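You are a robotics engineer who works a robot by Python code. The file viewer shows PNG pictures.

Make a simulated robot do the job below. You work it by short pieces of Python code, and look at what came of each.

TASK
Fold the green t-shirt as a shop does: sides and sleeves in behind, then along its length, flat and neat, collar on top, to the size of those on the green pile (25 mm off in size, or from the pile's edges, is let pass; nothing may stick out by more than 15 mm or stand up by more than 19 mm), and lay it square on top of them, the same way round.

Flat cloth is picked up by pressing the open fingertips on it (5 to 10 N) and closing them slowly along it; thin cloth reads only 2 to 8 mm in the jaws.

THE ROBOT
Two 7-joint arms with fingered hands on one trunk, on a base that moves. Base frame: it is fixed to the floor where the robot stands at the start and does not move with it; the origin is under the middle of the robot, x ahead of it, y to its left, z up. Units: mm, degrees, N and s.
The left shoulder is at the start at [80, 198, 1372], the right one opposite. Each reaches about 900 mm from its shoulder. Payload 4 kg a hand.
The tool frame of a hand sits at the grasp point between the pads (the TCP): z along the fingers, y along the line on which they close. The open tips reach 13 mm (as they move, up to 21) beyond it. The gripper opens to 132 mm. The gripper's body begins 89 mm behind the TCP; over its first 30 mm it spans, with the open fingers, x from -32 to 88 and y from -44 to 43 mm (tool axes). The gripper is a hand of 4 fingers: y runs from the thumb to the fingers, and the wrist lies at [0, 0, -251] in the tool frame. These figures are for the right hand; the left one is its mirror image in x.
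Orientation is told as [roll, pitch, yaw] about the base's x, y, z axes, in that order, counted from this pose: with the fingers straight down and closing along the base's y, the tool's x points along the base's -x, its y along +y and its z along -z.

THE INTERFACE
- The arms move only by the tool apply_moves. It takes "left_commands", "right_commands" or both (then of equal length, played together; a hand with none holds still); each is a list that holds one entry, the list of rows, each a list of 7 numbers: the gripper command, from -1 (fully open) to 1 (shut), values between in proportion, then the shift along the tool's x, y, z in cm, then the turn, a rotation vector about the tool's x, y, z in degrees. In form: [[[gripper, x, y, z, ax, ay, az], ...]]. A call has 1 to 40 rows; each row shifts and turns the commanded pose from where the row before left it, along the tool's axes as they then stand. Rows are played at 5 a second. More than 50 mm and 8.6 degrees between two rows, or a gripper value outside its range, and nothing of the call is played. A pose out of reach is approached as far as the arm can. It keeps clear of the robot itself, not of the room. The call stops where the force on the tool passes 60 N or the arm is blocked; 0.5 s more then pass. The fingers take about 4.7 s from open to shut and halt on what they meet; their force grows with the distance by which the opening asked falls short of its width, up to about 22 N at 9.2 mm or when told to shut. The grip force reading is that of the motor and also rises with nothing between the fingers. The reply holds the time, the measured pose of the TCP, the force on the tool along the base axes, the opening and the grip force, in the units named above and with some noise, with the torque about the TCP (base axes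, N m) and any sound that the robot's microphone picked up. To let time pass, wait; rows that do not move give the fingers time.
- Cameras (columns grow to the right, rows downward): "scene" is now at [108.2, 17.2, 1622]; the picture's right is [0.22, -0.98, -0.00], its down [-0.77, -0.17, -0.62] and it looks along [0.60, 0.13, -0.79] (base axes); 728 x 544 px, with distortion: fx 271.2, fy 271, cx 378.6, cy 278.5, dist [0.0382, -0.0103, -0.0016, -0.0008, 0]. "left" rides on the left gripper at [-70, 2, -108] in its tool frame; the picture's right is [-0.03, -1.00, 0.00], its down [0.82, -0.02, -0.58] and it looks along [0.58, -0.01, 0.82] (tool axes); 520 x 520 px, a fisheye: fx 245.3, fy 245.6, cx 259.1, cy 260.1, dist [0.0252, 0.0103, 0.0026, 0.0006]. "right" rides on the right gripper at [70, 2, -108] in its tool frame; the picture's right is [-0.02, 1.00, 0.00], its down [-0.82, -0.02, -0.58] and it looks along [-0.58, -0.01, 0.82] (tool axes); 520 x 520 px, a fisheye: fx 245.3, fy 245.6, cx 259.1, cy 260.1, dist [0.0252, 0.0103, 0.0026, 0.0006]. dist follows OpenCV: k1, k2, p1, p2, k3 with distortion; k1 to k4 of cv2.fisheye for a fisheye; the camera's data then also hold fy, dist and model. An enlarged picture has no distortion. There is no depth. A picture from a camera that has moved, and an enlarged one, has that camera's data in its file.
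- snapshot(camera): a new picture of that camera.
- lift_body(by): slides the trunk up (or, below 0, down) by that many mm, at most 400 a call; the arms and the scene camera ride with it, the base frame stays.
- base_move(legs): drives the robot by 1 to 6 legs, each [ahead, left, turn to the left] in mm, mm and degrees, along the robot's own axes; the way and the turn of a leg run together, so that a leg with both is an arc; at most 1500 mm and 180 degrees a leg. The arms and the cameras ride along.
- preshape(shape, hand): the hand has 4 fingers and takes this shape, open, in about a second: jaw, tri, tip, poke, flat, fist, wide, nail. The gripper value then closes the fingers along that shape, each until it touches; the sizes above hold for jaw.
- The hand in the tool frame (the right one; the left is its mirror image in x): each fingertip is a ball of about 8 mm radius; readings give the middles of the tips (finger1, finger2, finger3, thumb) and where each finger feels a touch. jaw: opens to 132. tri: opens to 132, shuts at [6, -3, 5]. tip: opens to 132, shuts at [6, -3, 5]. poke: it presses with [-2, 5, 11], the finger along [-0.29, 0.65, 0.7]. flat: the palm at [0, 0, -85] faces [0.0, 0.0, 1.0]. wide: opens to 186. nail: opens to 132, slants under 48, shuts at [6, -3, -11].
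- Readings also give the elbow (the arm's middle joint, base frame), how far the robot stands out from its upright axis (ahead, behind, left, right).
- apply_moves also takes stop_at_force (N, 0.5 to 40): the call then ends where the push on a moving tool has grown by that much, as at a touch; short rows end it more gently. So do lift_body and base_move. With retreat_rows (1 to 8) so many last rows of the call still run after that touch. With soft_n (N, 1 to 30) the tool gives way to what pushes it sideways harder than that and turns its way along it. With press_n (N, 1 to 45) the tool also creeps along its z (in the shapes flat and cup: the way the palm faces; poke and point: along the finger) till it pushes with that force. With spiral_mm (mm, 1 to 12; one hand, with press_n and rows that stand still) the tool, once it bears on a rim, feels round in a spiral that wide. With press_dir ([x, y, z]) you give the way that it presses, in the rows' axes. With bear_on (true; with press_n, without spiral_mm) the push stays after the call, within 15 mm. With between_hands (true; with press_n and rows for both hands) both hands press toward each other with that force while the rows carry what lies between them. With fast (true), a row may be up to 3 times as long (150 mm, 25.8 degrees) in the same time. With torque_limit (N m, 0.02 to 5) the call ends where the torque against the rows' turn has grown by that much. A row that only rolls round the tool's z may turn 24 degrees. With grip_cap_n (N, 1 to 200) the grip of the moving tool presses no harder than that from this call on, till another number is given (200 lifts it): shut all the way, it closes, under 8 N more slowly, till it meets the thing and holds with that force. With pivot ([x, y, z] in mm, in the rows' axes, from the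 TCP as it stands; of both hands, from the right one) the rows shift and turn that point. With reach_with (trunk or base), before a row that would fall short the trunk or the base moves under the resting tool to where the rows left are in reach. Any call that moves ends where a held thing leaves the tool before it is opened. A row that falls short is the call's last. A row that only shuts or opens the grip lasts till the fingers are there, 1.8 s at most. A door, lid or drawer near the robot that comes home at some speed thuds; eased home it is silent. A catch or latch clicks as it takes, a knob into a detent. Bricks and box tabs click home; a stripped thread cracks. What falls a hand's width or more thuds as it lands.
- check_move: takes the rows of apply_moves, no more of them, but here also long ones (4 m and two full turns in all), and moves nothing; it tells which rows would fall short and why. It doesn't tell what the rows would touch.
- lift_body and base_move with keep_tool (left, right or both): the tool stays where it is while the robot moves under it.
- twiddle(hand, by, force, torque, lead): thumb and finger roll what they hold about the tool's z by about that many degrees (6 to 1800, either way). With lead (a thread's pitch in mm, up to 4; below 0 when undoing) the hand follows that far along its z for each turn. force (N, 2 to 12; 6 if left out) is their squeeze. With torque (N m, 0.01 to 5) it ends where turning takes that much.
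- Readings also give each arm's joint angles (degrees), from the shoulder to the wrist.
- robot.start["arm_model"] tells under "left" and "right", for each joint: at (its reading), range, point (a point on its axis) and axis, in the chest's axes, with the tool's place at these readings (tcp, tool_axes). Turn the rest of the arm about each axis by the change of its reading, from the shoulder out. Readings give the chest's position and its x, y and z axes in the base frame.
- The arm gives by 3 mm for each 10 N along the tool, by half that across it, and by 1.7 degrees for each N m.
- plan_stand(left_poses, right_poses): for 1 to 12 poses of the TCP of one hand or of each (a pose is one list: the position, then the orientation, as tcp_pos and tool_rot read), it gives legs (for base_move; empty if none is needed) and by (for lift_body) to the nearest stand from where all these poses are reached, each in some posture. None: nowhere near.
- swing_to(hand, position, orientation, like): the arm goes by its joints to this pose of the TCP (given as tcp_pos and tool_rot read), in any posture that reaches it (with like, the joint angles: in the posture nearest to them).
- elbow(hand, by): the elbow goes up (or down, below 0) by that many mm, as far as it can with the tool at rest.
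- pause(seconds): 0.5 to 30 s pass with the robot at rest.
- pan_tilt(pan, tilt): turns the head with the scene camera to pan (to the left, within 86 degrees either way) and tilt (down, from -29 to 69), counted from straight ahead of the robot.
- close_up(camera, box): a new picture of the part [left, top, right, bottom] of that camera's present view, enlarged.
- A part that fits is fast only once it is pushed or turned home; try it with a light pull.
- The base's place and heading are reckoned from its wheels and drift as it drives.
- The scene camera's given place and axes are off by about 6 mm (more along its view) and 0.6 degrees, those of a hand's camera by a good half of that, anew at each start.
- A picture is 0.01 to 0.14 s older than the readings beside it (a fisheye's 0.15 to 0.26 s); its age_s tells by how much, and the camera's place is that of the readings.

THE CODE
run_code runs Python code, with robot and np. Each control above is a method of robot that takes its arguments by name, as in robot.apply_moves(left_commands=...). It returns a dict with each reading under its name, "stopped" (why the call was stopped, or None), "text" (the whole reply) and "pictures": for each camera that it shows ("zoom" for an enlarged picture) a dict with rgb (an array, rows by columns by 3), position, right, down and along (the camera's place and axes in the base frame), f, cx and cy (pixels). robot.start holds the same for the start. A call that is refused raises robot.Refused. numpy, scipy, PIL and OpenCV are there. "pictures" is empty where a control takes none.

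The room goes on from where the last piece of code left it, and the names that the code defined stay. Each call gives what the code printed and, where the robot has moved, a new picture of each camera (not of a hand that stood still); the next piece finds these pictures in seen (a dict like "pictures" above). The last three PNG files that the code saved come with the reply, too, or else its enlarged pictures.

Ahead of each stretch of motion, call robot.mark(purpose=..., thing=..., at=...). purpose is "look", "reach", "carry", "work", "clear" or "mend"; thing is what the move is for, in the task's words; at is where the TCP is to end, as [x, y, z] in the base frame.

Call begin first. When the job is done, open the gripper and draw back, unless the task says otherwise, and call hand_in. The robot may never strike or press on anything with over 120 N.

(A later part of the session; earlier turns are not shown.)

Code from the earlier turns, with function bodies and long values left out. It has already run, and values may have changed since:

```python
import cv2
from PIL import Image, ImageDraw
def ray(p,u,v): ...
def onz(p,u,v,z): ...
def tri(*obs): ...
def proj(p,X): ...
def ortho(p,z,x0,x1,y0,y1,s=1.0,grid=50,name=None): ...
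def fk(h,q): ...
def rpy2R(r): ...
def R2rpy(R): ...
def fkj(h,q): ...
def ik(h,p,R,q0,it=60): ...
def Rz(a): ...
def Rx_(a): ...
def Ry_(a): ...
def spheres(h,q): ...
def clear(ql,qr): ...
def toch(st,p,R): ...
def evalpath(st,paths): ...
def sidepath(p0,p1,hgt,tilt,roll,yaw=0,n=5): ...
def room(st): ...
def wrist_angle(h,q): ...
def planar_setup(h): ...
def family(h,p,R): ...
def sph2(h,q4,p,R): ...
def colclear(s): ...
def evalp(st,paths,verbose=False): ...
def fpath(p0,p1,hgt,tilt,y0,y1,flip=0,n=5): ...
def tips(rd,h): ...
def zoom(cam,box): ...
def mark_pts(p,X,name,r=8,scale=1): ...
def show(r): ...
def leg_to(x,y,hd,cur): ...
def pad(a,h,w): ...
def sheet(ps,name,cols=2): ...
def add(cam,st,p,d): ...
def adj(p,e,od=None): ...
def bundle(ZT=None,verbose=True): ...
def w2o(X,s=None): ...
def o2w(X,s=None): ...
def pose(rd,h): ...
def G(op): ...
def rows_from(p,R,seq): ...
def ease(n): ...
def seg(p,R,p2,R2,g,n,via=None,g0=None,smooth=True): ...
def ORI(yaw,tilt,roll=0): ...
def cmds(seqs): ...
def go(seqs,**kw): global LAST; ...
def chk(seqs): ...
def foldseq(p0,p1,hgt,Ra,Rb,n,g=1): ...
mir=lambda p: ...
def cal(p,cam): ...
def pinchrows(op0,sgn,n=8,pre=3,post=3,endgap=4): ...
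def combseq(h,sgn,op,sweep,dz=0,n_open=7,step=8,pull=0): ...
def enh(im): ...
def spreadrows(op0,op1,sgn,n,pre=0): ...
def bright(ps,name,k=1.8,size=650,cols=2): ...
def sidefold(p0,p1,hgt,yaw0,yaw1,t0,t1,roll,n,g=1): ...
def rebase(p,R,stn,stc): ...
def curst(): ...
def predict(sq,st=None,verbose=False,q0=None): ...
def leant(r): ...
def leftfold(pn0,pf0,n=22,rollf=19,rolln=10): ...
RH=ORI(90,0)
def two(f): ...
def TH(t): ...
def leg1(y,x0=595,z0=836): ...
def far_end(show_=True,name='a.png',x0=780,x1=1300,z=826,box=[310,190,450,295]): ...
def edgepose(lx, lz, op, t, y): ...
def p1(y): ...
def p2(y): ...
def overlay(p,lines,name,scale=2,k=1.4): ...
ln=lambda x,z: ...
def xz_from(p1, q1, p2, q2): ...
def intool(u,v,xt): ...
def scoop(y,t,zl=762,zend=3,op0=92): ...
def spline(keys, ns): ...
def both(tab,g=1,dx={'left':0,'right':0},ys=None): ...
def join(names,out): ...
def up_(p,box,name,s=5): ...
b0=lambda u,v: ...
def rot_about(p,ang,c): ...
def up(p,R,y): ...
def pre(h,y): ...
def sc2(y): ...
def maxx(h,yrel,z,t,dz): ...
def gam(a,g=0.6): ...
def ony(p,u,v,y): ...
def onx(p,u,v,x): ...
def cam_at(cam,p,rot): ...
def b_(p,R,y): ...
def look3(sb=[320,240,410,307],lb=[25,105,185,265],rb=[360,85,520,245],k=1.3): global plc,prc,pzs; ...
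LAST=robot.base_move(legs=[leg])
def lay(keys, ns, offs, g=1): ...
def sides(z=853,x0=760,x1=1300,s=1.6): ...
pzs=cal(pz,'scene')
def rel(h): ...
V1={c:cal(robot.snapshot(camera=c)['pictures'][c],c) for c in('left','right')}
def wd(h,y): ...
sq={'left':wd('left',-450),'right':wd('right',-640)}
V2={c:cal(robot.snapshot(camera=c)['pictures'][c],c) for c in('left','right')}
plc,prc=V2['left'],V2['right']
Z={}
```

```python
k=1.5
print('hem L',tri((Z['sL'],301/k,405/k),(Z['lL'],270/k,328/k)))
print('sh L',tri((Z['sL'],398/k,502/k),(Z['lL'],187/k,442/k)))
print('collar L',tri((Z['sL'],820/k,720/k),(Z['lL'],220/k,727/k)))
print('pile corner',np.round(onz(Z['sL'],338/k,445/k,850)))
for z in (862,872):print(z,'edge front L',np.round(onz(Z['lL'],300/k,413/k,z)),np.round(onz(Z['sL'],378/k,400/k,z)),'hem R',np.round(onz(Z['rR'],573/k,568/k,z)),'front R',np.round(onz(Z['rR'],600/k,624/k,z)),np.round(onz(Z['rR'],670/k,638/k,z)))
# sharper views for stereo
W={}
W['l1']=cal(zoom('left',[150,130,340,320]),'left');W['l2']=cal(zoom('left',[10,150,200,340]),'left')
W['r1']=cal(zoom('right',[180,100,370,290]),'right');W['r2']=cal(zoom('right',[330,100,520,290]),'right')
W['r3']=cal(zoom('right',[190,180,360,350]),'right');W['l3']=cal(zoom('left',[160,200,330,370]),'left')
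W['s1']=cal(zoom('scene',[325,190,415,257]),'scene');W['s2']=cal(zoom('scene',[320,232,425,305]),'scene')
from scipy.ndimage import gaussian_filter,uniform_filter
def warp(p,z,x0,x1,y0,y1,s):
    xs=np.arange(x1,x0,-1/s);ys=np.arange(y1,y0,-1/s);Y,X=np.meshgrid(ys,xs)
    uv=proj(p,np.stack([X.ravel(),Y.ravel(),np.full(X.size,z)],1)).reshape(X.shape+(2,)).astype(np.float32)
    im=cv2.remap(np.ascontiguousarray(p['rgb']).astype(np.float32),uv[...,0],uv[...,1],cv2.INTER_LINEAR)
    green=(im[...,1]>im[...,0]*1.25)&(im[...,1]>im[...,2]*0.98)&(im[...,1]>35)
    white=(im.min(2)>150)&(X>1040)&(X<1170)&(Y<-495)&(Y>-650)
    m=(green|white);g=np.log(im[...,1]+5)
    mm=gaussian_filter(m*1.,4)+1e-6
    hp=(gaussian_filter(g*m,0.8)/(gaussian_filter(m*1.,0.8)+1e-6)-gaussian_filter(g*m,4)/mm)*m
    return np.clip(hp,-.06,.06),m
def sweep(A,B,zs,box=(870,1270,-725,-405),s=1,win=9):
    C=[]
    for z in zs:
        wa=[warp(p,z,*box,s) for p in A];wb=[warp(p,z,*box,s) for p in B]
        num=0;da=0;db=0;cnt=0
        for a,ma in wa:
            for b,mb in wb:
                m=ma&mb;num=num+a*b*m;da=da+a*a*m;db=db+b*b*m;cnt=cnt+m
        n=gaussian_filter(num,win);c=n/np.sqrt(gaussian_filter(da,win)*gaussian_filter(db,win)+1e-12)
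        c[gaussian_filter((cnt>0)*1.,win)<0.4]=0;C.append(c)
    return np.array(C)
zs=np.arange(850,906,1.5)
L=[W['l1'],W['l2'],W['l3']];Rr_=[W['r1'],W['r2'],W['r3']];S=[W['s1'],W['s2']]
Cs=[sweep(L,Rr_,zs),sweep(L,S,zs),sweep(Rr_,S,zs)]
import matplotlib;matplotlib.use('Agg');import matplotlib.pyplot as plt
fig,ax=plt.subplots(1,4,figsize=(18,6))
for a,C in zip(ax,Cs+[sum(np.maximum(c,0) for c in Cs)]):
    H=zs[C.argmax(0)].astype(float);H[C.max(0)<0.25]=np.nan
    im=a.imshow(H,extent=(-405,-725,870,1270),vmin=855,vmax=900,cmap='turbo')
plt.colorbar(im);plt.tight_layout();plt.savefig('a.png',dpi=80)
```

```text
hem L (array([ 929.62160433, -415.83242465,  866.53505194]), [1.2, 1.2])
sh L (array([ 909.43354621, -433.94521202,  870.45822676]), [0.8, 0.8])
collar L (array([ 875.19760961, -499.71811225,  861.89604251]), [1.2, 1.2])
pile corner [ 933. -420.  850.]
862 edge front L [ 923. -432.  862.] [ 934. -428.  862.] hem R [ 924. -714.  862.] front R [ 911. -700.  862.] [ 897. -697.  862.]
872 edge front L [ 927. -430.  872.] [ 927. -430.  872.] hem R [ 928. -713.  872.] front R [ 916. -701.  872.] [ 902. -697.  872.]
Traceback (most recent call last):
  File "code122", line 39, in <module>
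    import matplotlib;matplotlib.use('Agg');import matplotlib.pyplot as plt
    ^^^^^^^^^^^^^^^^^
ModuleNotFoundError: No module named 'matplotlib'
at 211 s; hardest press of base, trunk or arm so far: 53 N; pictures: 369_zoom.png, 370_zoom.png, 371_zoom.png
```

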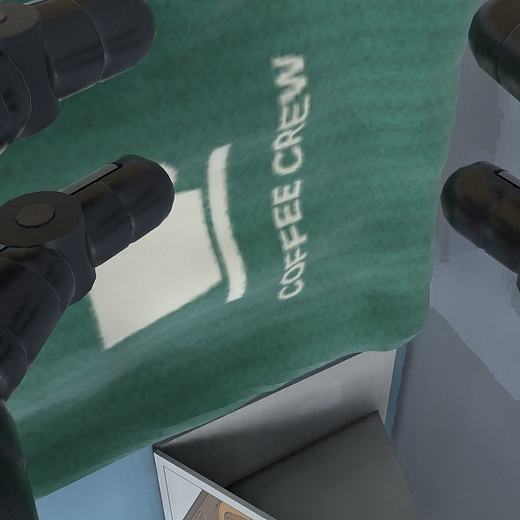

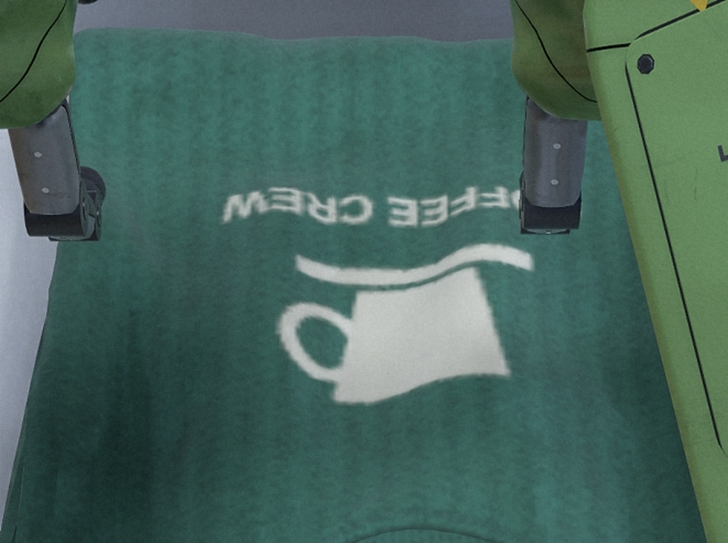

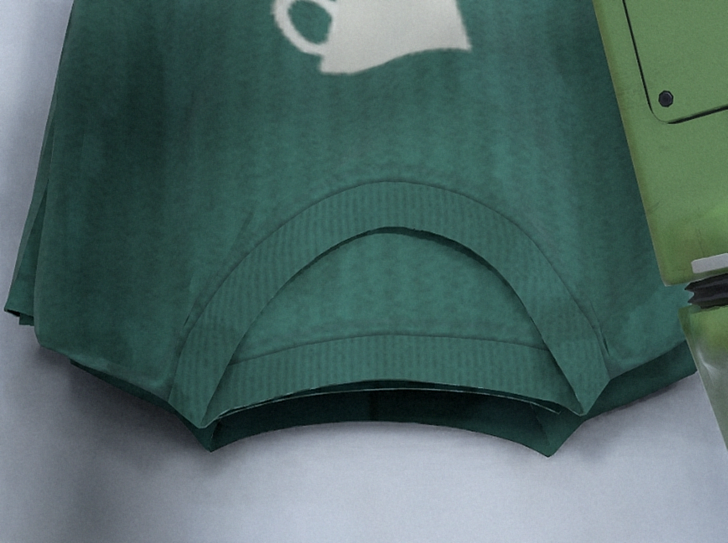

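```python
def hmap(Cl,zs,name,thr=0.25,lo=855,hi=900,box=(870,1270,-725,-405),sc=1.6):
    tiles=[]
    for C in Cl:
        H=zs[C.argmax(0)].astype(float);ok=C.max(0)>=thr
        c=cv2.applyColorMap(np.clip((H-lo)/(hi-lo)*255,0,255).astype(np.uint8),cv2.COLORMAP_TURBO)[...,::-1].copy();c[~ok]=40
        I=Image.fromarray(c).resize((int(c.shape[1]*sc),int(c.shape[0]*sc)),Image.NEAREST);D=ImageDraw.Draw(I)
        for i in range(10,H.shape[0],25):
            for j in range(15,H.shape[1],25):
                if ok[i,j]:D.text((j*sc-8,i*sc-5),'%d'%(H[i,j]-800),fill=(0,0,0))
            D.text((0,i*sc-5),str(box[1]-i),fill=(255,255,255))
        for j in range(15,H.shape[1],50):D.text((j*sc-10,0),str(box[3]-j),fill=(255,255,255))
        tiles.append(np.array(I))
    Image.fromarray(np.concatenate(tiles,1)).save(name)
hmap(Cs[:2],zs,'a.png');hmap([Cs[2],sum(np.maximum(c,0) for c in Cs)],zs,'b.png')
```

```text
at 211 s; hardest press of base, trunk or arm so far: 53 N; pictures: a.png, b.png
```

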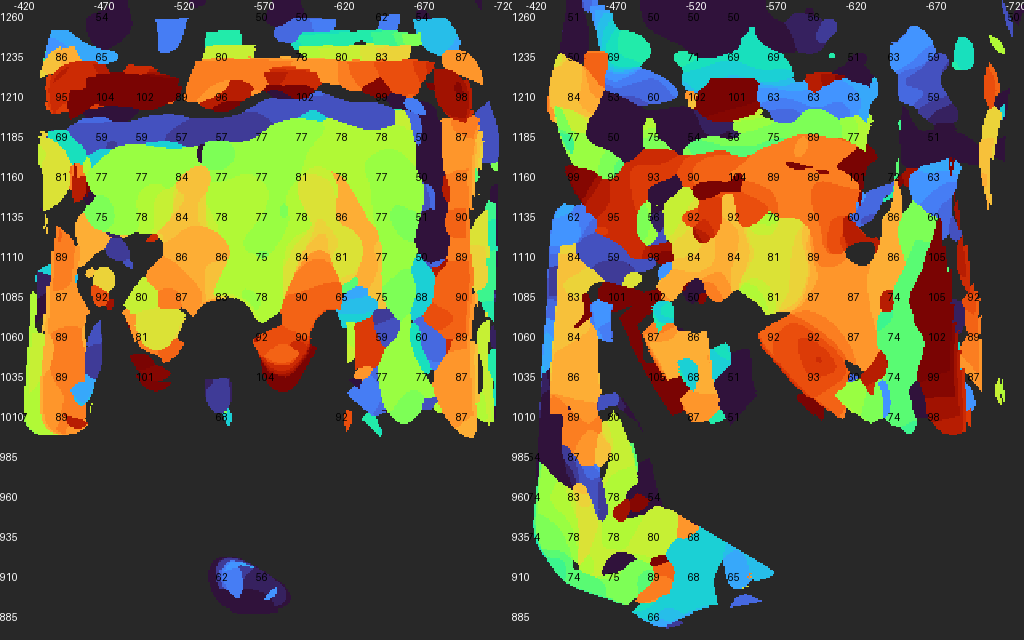

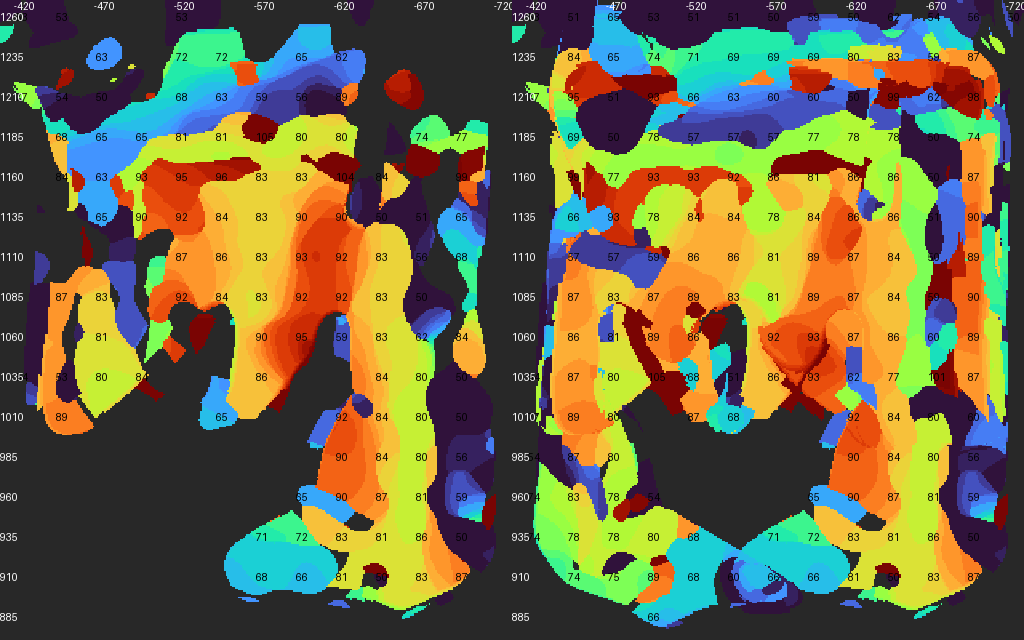

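```python
def pp(h,y,z,t):
    p,R=pose(LAST,h)
    return seg(p,R,np.array([960,y,z]),TH(t),G(24),11,via=[965,y+(8 if h=='left' else -8),985])
for t in (0,6):
    sq={'left':pp('left',-382,868,t),'right':pp('right',-746,872,t)}
    o,q=predict(sq);print(np.round(q['left']),np.round(q['right']));print(robot.check_move(**cmds(sq))['text'])
sq={'left':pp('left',-382,868,0),'right':pp('right',-746,872,0)}
print(np.round([np.r_[a[0],b[0]] for a,b in zip(sq['left'],sq['right'])]))
o,q=predict(sq,verbose=True)
```

```text
arm-arm 104 column 72 (worst posture 59) ikerr 0 lowest link 1008
[  1.   2.  59.  45. 130. 135. -51.] [ -5.   2.  62.  41. 131. 133. -45.]
every row is in reach
left fingertips at the last pose, as now bent (base frame): [[924.0, -365.0, 862.0], [925.0, -401.0, 862.0], [997.0, -401.0, 862.0], [996.0, -365.0, 862.0]]
right fingertips at the last pose, as now bent (base frame): [[924.0, -763.0, 866.0], [924.0, -727.0, 866.0], [996.0, -727.0, 867.0], [996.0, -763.0, 867.0]]
arm-arm 104 column 63 (worst posture 44) ikerr 0 lowest link 992
[  1.  -4.  59.  54. 133. 130. -47.] [ -5.  -4.  62.  50. 134. 128. -42.]
every row is in reach
left fingertips at the last pose, as now bent (base frame): [[925.0, -365.0, 859.0], [925.0, -401.0, 859.0], [997.0, -401.0, 867.0], [997.0, -365.0, 866.0]]
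right fingertips at the last pose, as now bent (base frame): [[925.0, -763.0, 862.0], [925.0, -727.0, 862.0], [997.0, -727.0, 870.0], [997.0, -763.0, 870.0]]
[[1064. -442. 1007. 1065. -650. 1007.]
 [1050. -432. 1002. 1050. -665. 1002.]
 [1032. -421.  995. 1033. -683.  995.]
 [1015. -409.  984. 1015. -701.  985.]
 [ 998. -399.  970.  999. -717.  971.]
 [ 985. -391.  953.  985. -729.  954.]
 [ 974. -385.  934.  974. -738.  936.]
 [ 967. -382.  914.  967. -744.  916.]
 [ 963. -381.  895.  963. -746.  898.]
 [ 961. -381.  879.  961. -746.  882.]
 [ 960. -382.  868.  960. -746.  872.]]
0 [ 104.  100.   82.    0. 1022.] [ -7.   7.  58.  59. 137. 119. -34.] [-16.  11.  59.  53. 134. 116. -25.]
1 [ 129.   94.   75.    0. 1022.] [ -5.   5.  61.  60. 135. 122. -37.] [-15.   8.  61.  54. 133. 120. -29.]
2 [ 158.   88.   67.    0. 1021.] [ -4.   2.  63.  60. 134. 126. -41.] [-13.   4.  64.  54. 132. 124. -33.]
3 [ 187.   81.   60.    0. 1020.] [ -3.  -0.  65.  59. 132. 130. -44.] [-11.   1.  67.  54. 131. 128. -37.]
4 [ 214.   76.   59.    0. 1019.] [ -1.  -2.  67.  57. 130. 133. -48.] [ -9.  -1.  69.  53. 130. 131. -40.]
5 [ 234.   73.   59.    0. 1018.] [ -0.  -4.  68.  56. 129. 135. -50.] [ -7.  -3.  70.  51. 129. 133. -43.]
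6 [ 249.   72.   59.    0. 1016.] [  0.  -4.  67.  53. 129. 137. -51.] [ -6.  -3.  69.  49. 129. 134. -45.]
7 [ 257.   74.   67.    0. 1014.] [  1.  -3.  66.  51. 128. 137. -52.] [ -5.  -2.  68.  47. 129. 135. -46.]
8 [ 261.   78.   67.    0. 1011.] [  1.  -2.  64.  49. 129. 137. -52.] [ -5.  -1.  66.  45. 130. 135. -46.]
9 [ 261.   83.   74.    0. 1009.] [  1.   0.  61.  47. 129. 136. -51.] [ -5.   1.  63.  43. 130. 134. -46.]
10 [ 260.   87.   82.    0. 1008.] [  1.   2.  59.  45. 130. 135. -51.] [ -5.   2.  62.  41. 131. 133. -45.]
arm-arm 104 column 72 (worst posture 59) ikerr 0 lowest link 1008
at 211 s; hardest press of base, trunk or arm so far: 53 N; pictures: scene
```

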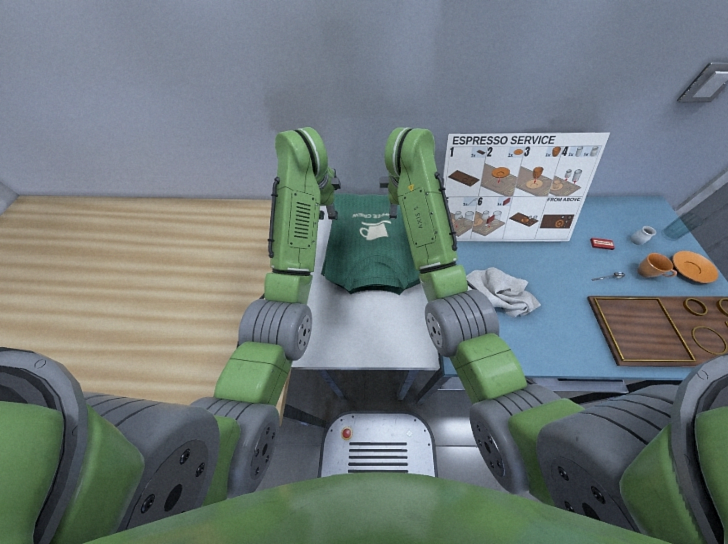

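```python
sq={'left':pp('left',-382,866,0),'right':pp('right',-746,871,0)}
robot.mark(purpose='reach',thing='green t-shirt (hem corners at both sides)',at=[960,-564,868])
go(sq)
print(np.round(tips(LAST,'left')),np.round(tips(LAST,'right')))
look3(sb=[305,185,445,305],lb=[130,170,390,430],rb=[130,170,390,430],k=1.6)
```

```text
stopped None t 213.9 base [401.7, -582.2, -0.6] chest [406.4, -580.4, 1286.0]
left [960.2, -383.0, 865.9] [-0.3, 0.1, 90.3] F [0.9, 0.1, 1.3] op 24.4 gf 0.1 q [0.8, 1.5, 58.6, 46.6, 129.9, 134.9, -50.2]
right [959.6, -745.7, 870.7] [-0.4, -0.3, 89.9] F [-1.2, 1.9, -0.1] op 24.1 gf 0.0 q [-4.5, 2.0, 61.0, 43.0, 130.9, 133.5, -45.4]
[[ 940. -365.  861.]
 [ 940. -401.  861.]
 [ 980. -401.  861.]
 [ 980. -365.  861.]] [[ 940. -764.  864.]
 [ 939. -728.  865.]
 [ 979. -728.  865.]
 [ 979. -764.  866.]]
at 214 s; hardest press of base, trunk or arm so far: 53 N; pictures: scene, right, left, a.png, b.png, c.png
```

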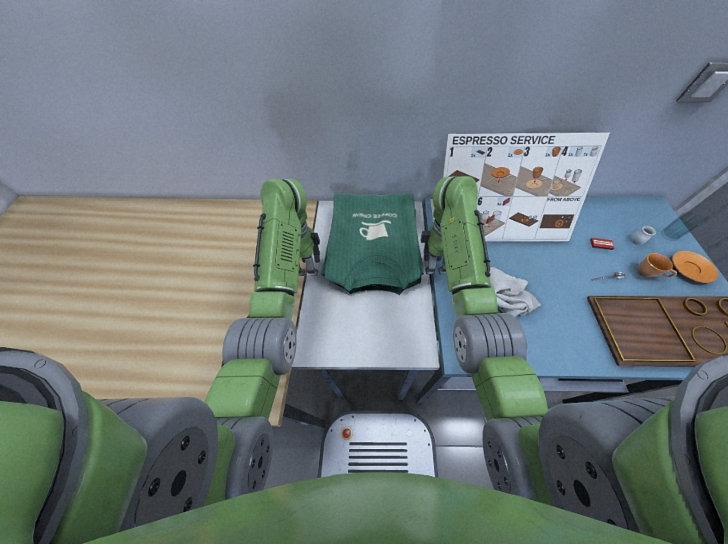

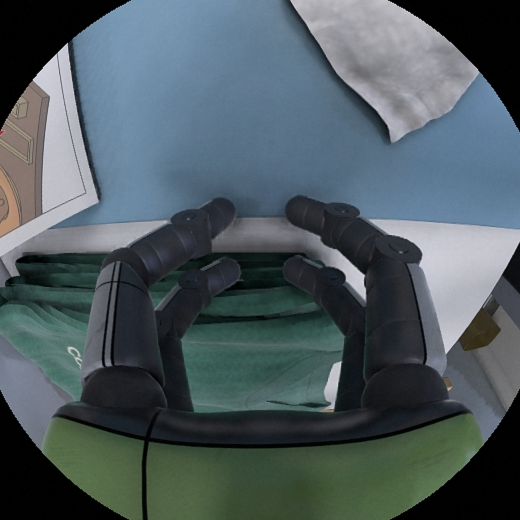

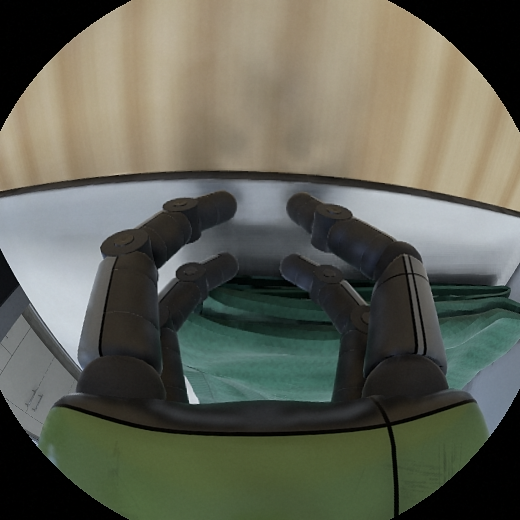

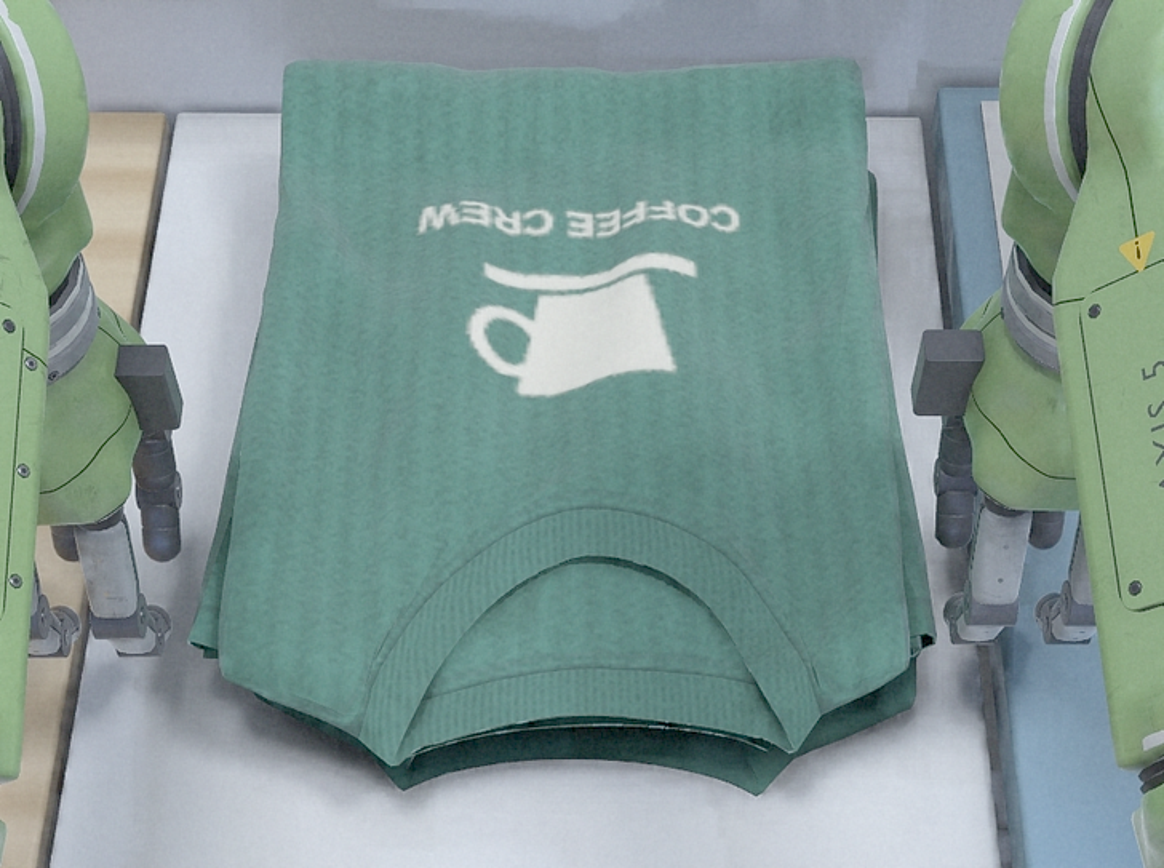

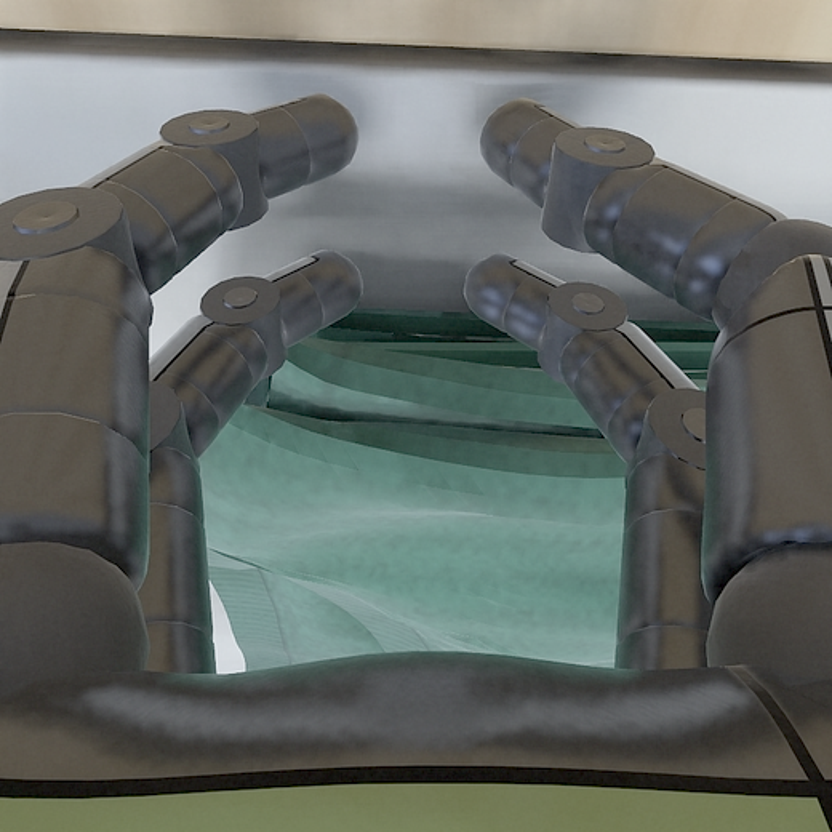

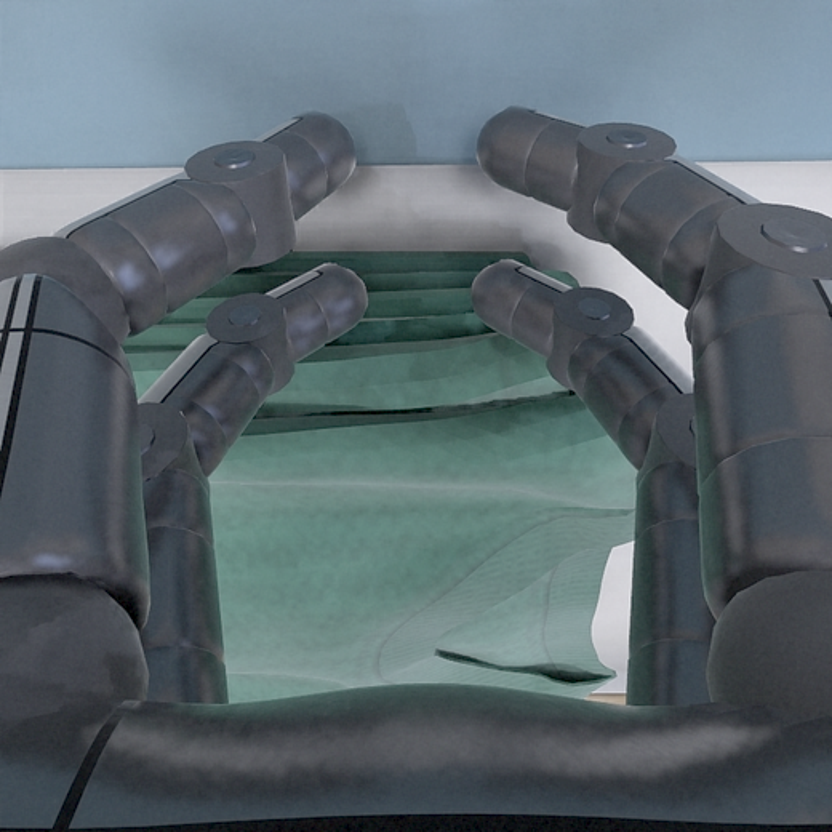

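```python
def sideview(p,y,x0=880,x1=1260,z0=815,z1=915,s=3.2):
    xs=np.arange(x0,x1,1/s);zs_=np.arange(z1,z0,-1/s);X,Z_=np.meshgrid(xs,zs_)
    uv=proj(p,np.stack([X.ravel(),np.full(X.size,y),Z_.ravel()],1)).reshape(X.shape+(2,)).astype(np.float32)
    im=gam(cv2.remap(np.ascontiguousarray(p['rgb']),uv[...,0],uv[...,1],cv2.INTER_CUBIC),0.55)
    I=Image.fromarray(im).convert('RGBA');O=Image.new('RGBA',I.size,(0,0,0,0));D=ImageDraw.Draw(O)
    for z in range(820,z1,10):D.line([(0,(z1-z)*s),(I.width,(z1-z)*s)],fill=(255,255,0,60));D.text((2,(z1-z)*s-5),str(z),fill=(255,0,0,255))
    for x in range(900,x1,50):D.line([((x-x0)*s,0),((x-x0)*s,I.height)],fill=(255,255,0,60));D.text(((x-x0)*s+2,2),str(x),fill=(255,0,0,255))
    return np.array(Image.alpha_composite(I,O).convert('RGB'))
fl=cal(robot.snapshot(camera='left')['pictures']['left'],'left');fr=cal(robot.snapshot(camera='right')['pictures']['right'],'right')
Image.fromarray(np.concatenate([sideview(plc,-421,900,1020,s=6),sideview(prc,-711,900,1020,s=6)],1)).save('a.png')
Image.fromarray(np.concatenate([sideview(fl,-433),sideview(fr,-706)],0)).save('b.png')
S0=pzs
ortho(pzs,868,850,1280,-750,-390,s=2.2,name='c.png');
```

```text
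at 214 s; hardest press of base, trunk or arm so far: 53 N; pictures: a.png, b.png, c.png
```

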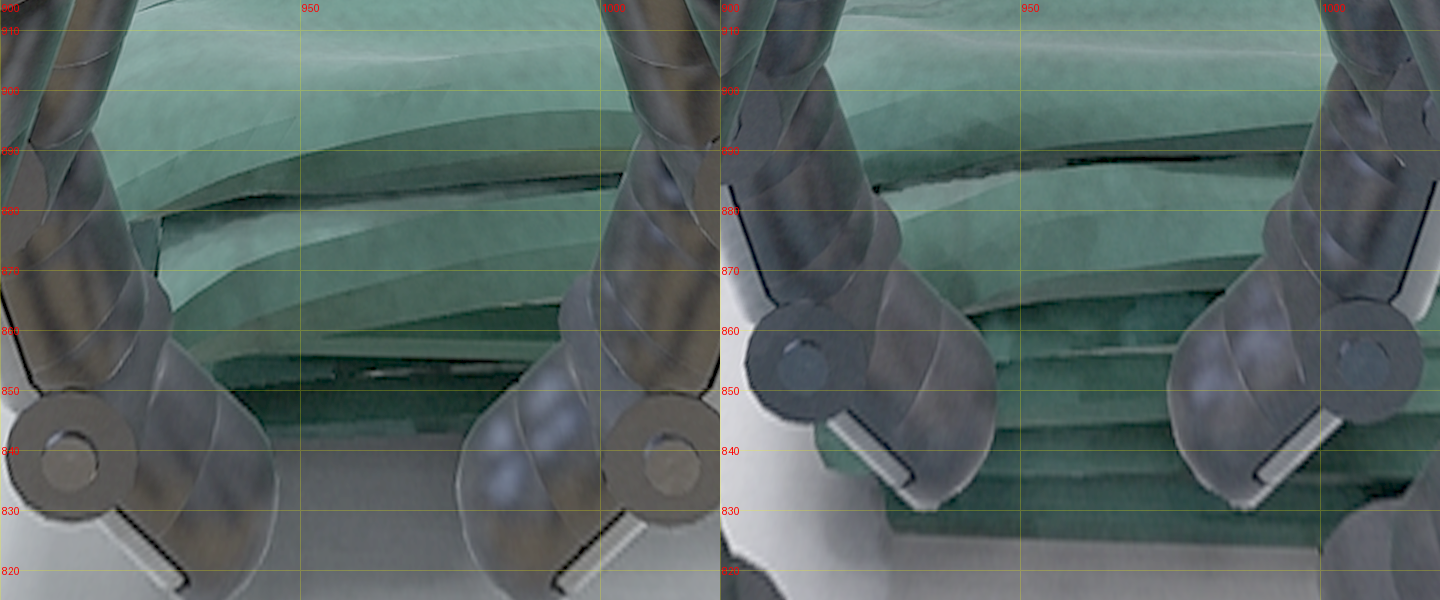

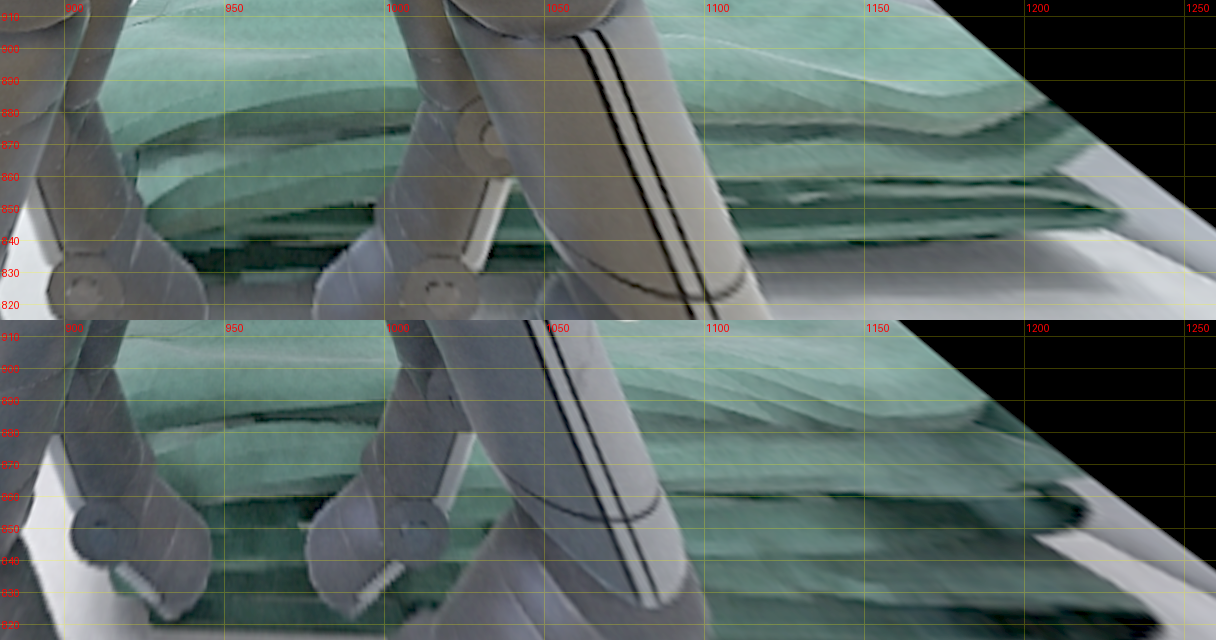

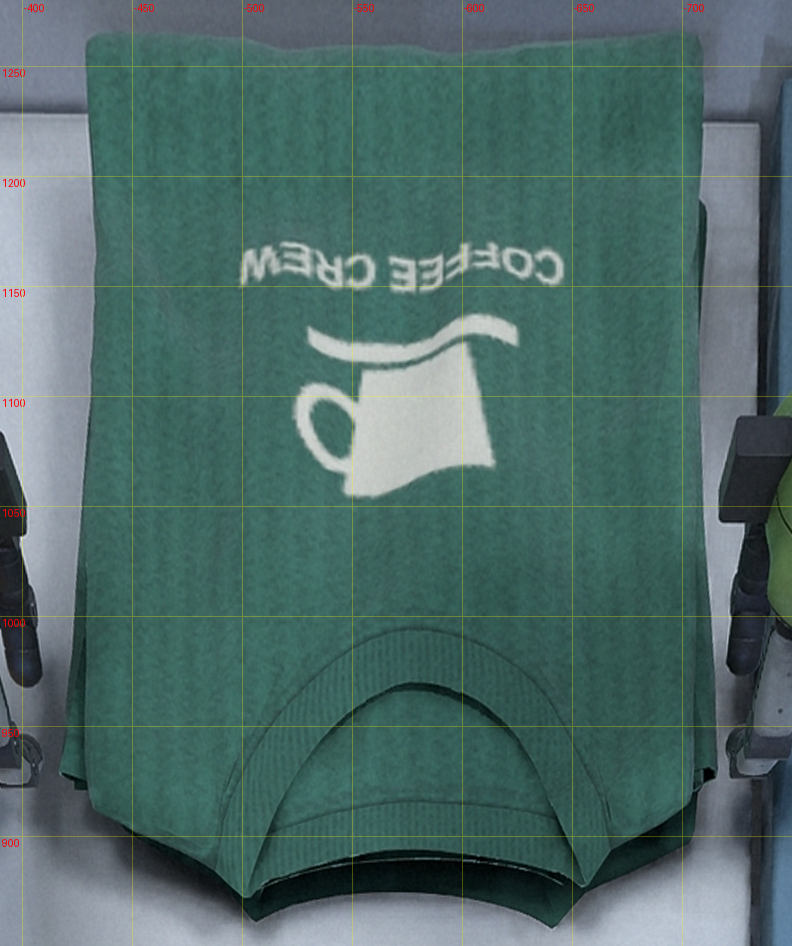

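```python
pl,Rl=pose(LAST,'left');pr,Rr=pose(LAST,'right')
L_=[(-387,866),(-391,866.5),(-395,868),(-398.5,870),(-401.5,871.5)]
R_=[(-742,871),(-739,871.5),(-736,872.5),(-733,874),(-730.5,875.5)]
sq={'left':[(np.array([960,y,z]),RH,G(24)) for y,z in L_],'right':[(np.array([960,y,z]),RH,G(24)) for y,z in R_]}
robot.mark(purpose='work',thing='green t-shirt (square its sides)',at=[960,-566,873])
go(sq,stop_at_force=7)
look3(sb=[305,185,445,305],lb=[130,170,390,430],rb=[130,170,390,430],k=1.6)
ortho(pzs,868,850,1280,-750,-390,s=2.2,name='a.png');
```

```text
stopped None t 215.4 base [401.7, -582.2, -0.6] chest [406.3, -580.4, 1286.0]
left [959.9, -401.1, 871.3] [0.2, 0.1, 89.9] F [-1.1, -0.3, 0.0] op 24.4 gf 0.0 q [-1.4, 2.1, 59.1, 45.9, 128.7, 136.5, -49.4]
right [960.4, -730.2, 875.8] [0.3, 0.2, 89.9] F [-0.5, 0.7, -0.4] op 24.1 gf 0.0 q [-6.6, 3.5, 61.0, 41.6, 129.4, 135.0, -44.4]
at 216 s; hardest press of base, trunk or arm so far: 53 N; pictures: scene, right, left, b.png, c.png, a.png
```

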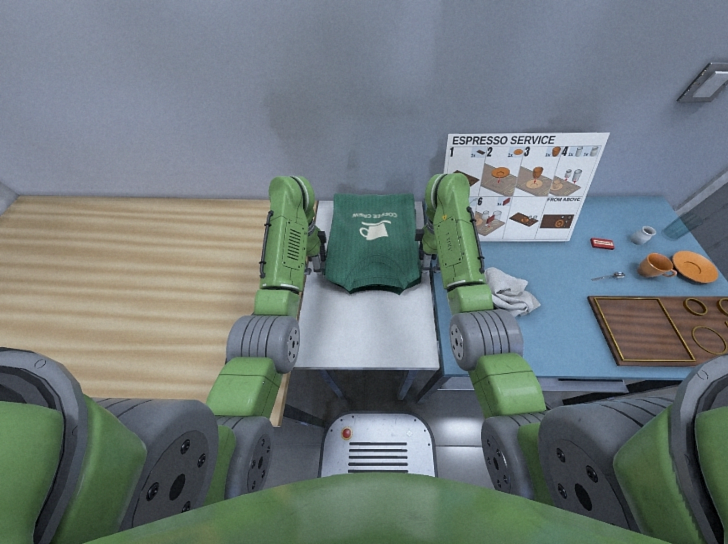

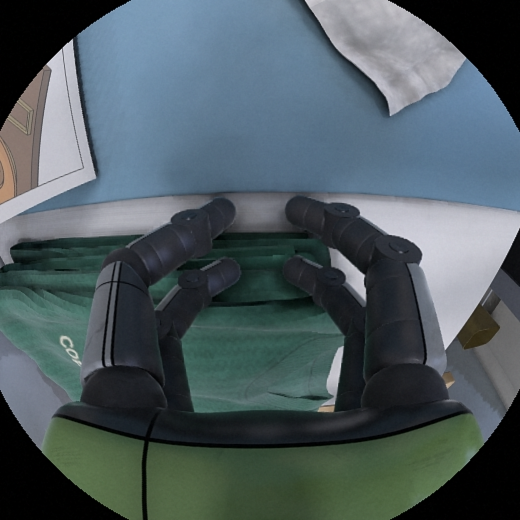

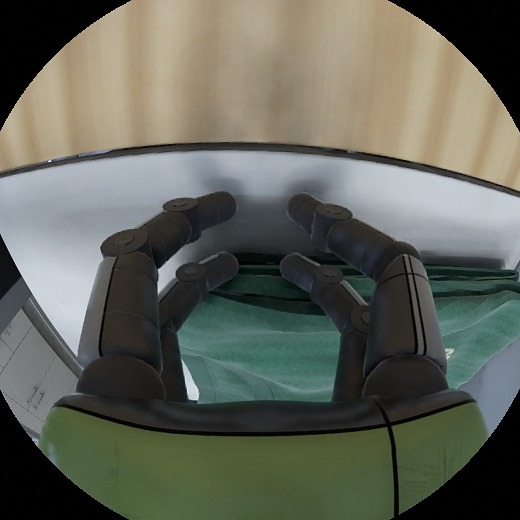

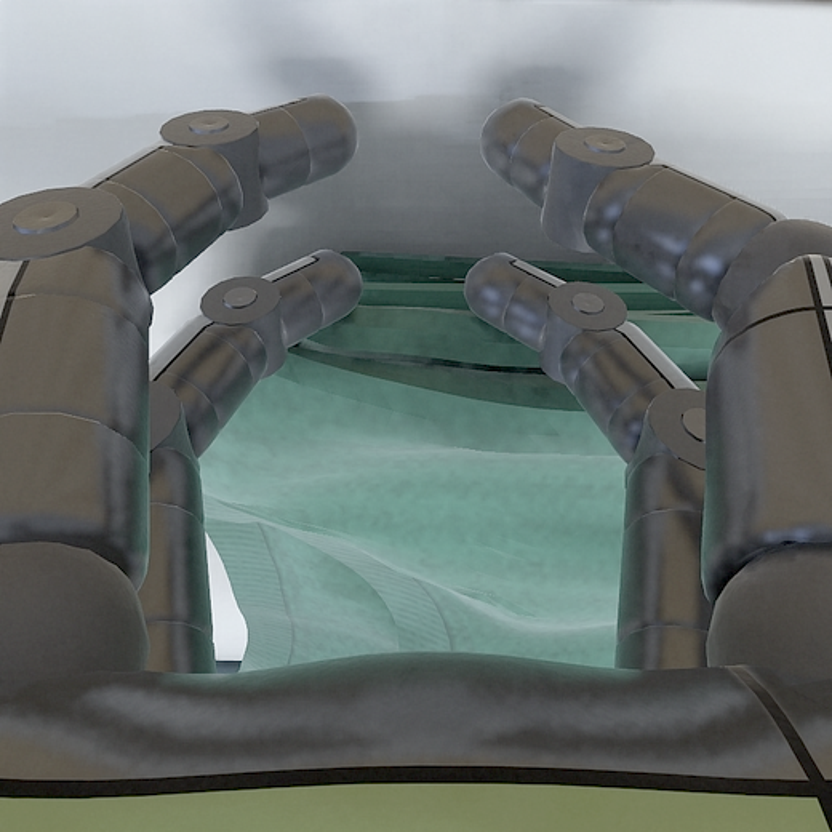

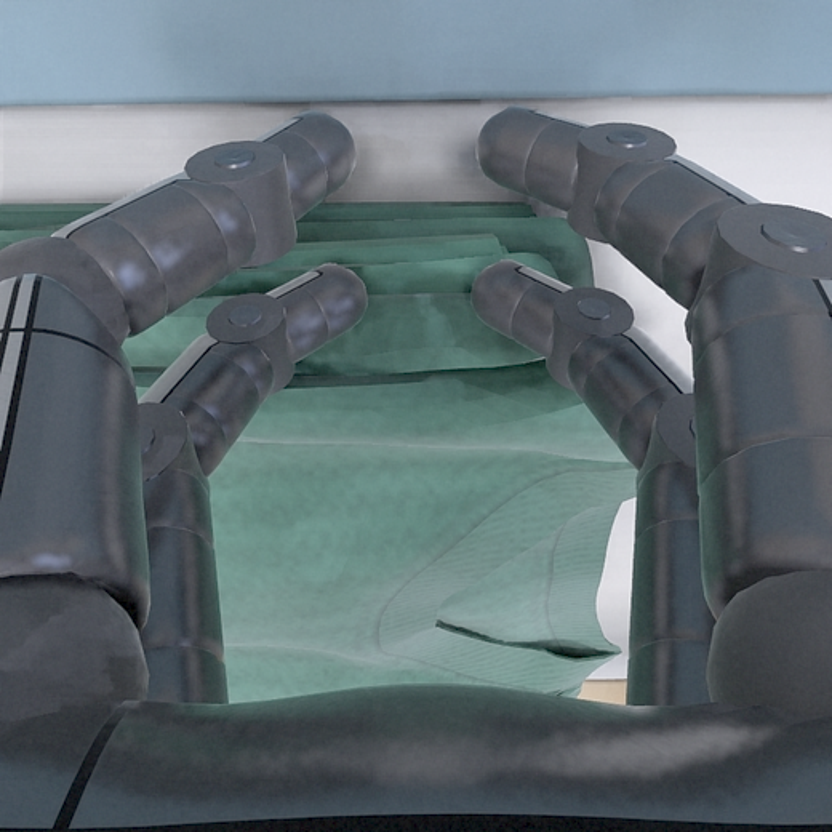

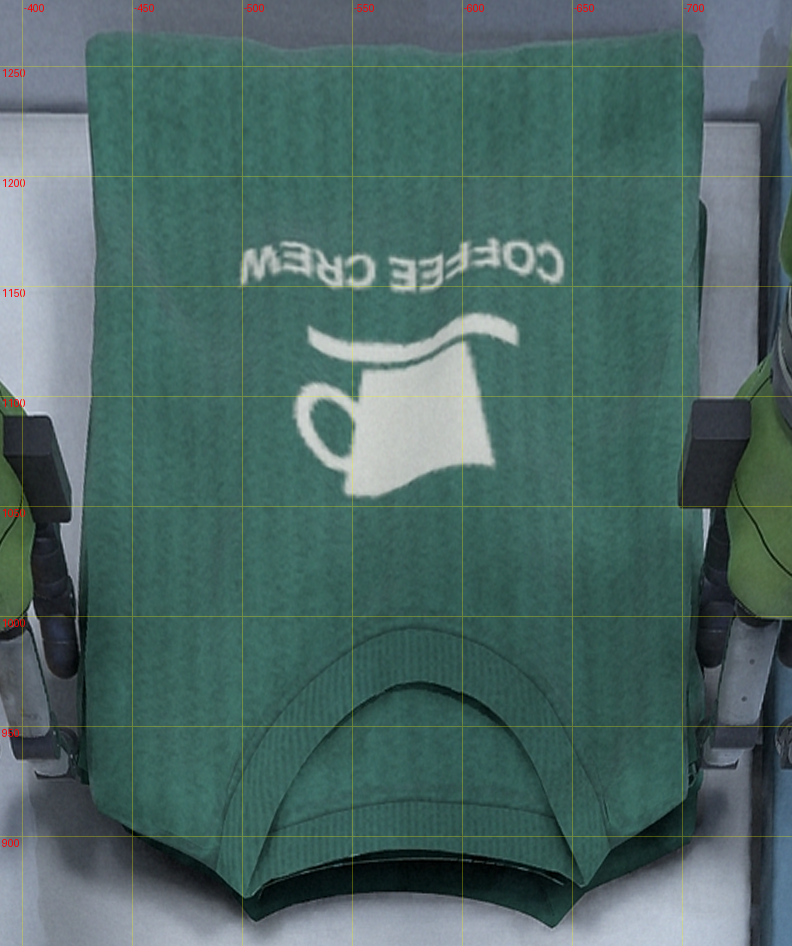

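```python
def out(h,sg):
    p,R=pose(LAST,h)
    a=[(p+[0,sg*4,0],R,G(24)),(p+[0,sg*11,3],R,G(24))]
    p1=a[-1][0]
    return a+seg(p1,R,np.array([985,p[1]+sg*4,1010]),TH(20),G(90),9,via=[p1[0],p1[1]+sg*6,950])
sq={'left':out('left',1),'right':out('right',-1)}
o,q=predict(sq);t=robot.check_move(**cmds(sq))['text'];print(t)
if 'every row' in t and o[:,1].min()>10:
    robot.mark(purpose='clear',thing='green t-shirt (folded, on the pile)',at=[985,-566,1010])
    go(sq)
    pzs=cal(zoom('scene',[305,185,445,305]),'scene')
    ortho(pzs,868,850,1280,-750,-390,s=2.2,name='a.png');
    plc=cal(robot.snapshot(camera='left')['pictures']['left'],'left');prc=cal(robot.snapshot(camera='right')['pictures']['right'],'right');sides(z=868,x0=850,x1=1300,s=2)
```

```text
arm-arm 233 column 64 (worst posture 45) ikerr 0 lowest link 1009
every row is in reach
left fingertips at the last pose, as now bent (base frame): [[968.0, -380.0, 998.0], [968.0, -416.0, 998.0], [1005.0, -416.0, 1012.0], [1005.0, -380.0, 1012.0]]
right fingertips at the last pose, as now bent (base frame): [[968.0, -752.0, 998.0], [968.0, -716.0, 998.0], [1005.0, -716.0, 1012.0], [1005.0, -752.0, 1012.0]]
stopped None t 219.0 base [401.7, -582.2, -0.6] chest [405.9, -580.4, 1286.0]
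left [985.1, -397.7, 1010.0] [-20.0, 0.0, 90.0] F [-0.2, 0.8, 0.4] op 87.3 gf 0.0 q [-1.3, -6.5, 73.4, 61.4, 126.4, 138.6, -51.4]
right [984.7, -734.2, 1009.7] [-20.2, -0.1, 89.9] F [0.1, 0.6, 1.6] op 87.0 gf 0.0 q [-6.7, -6.4, 75.2, 58.1, 127.0, 135.7, -45.7]
at 219 s; hardest press of base, trunk or arm so far: 53 N; pictures: scene, right, left, a.png, c.png
```

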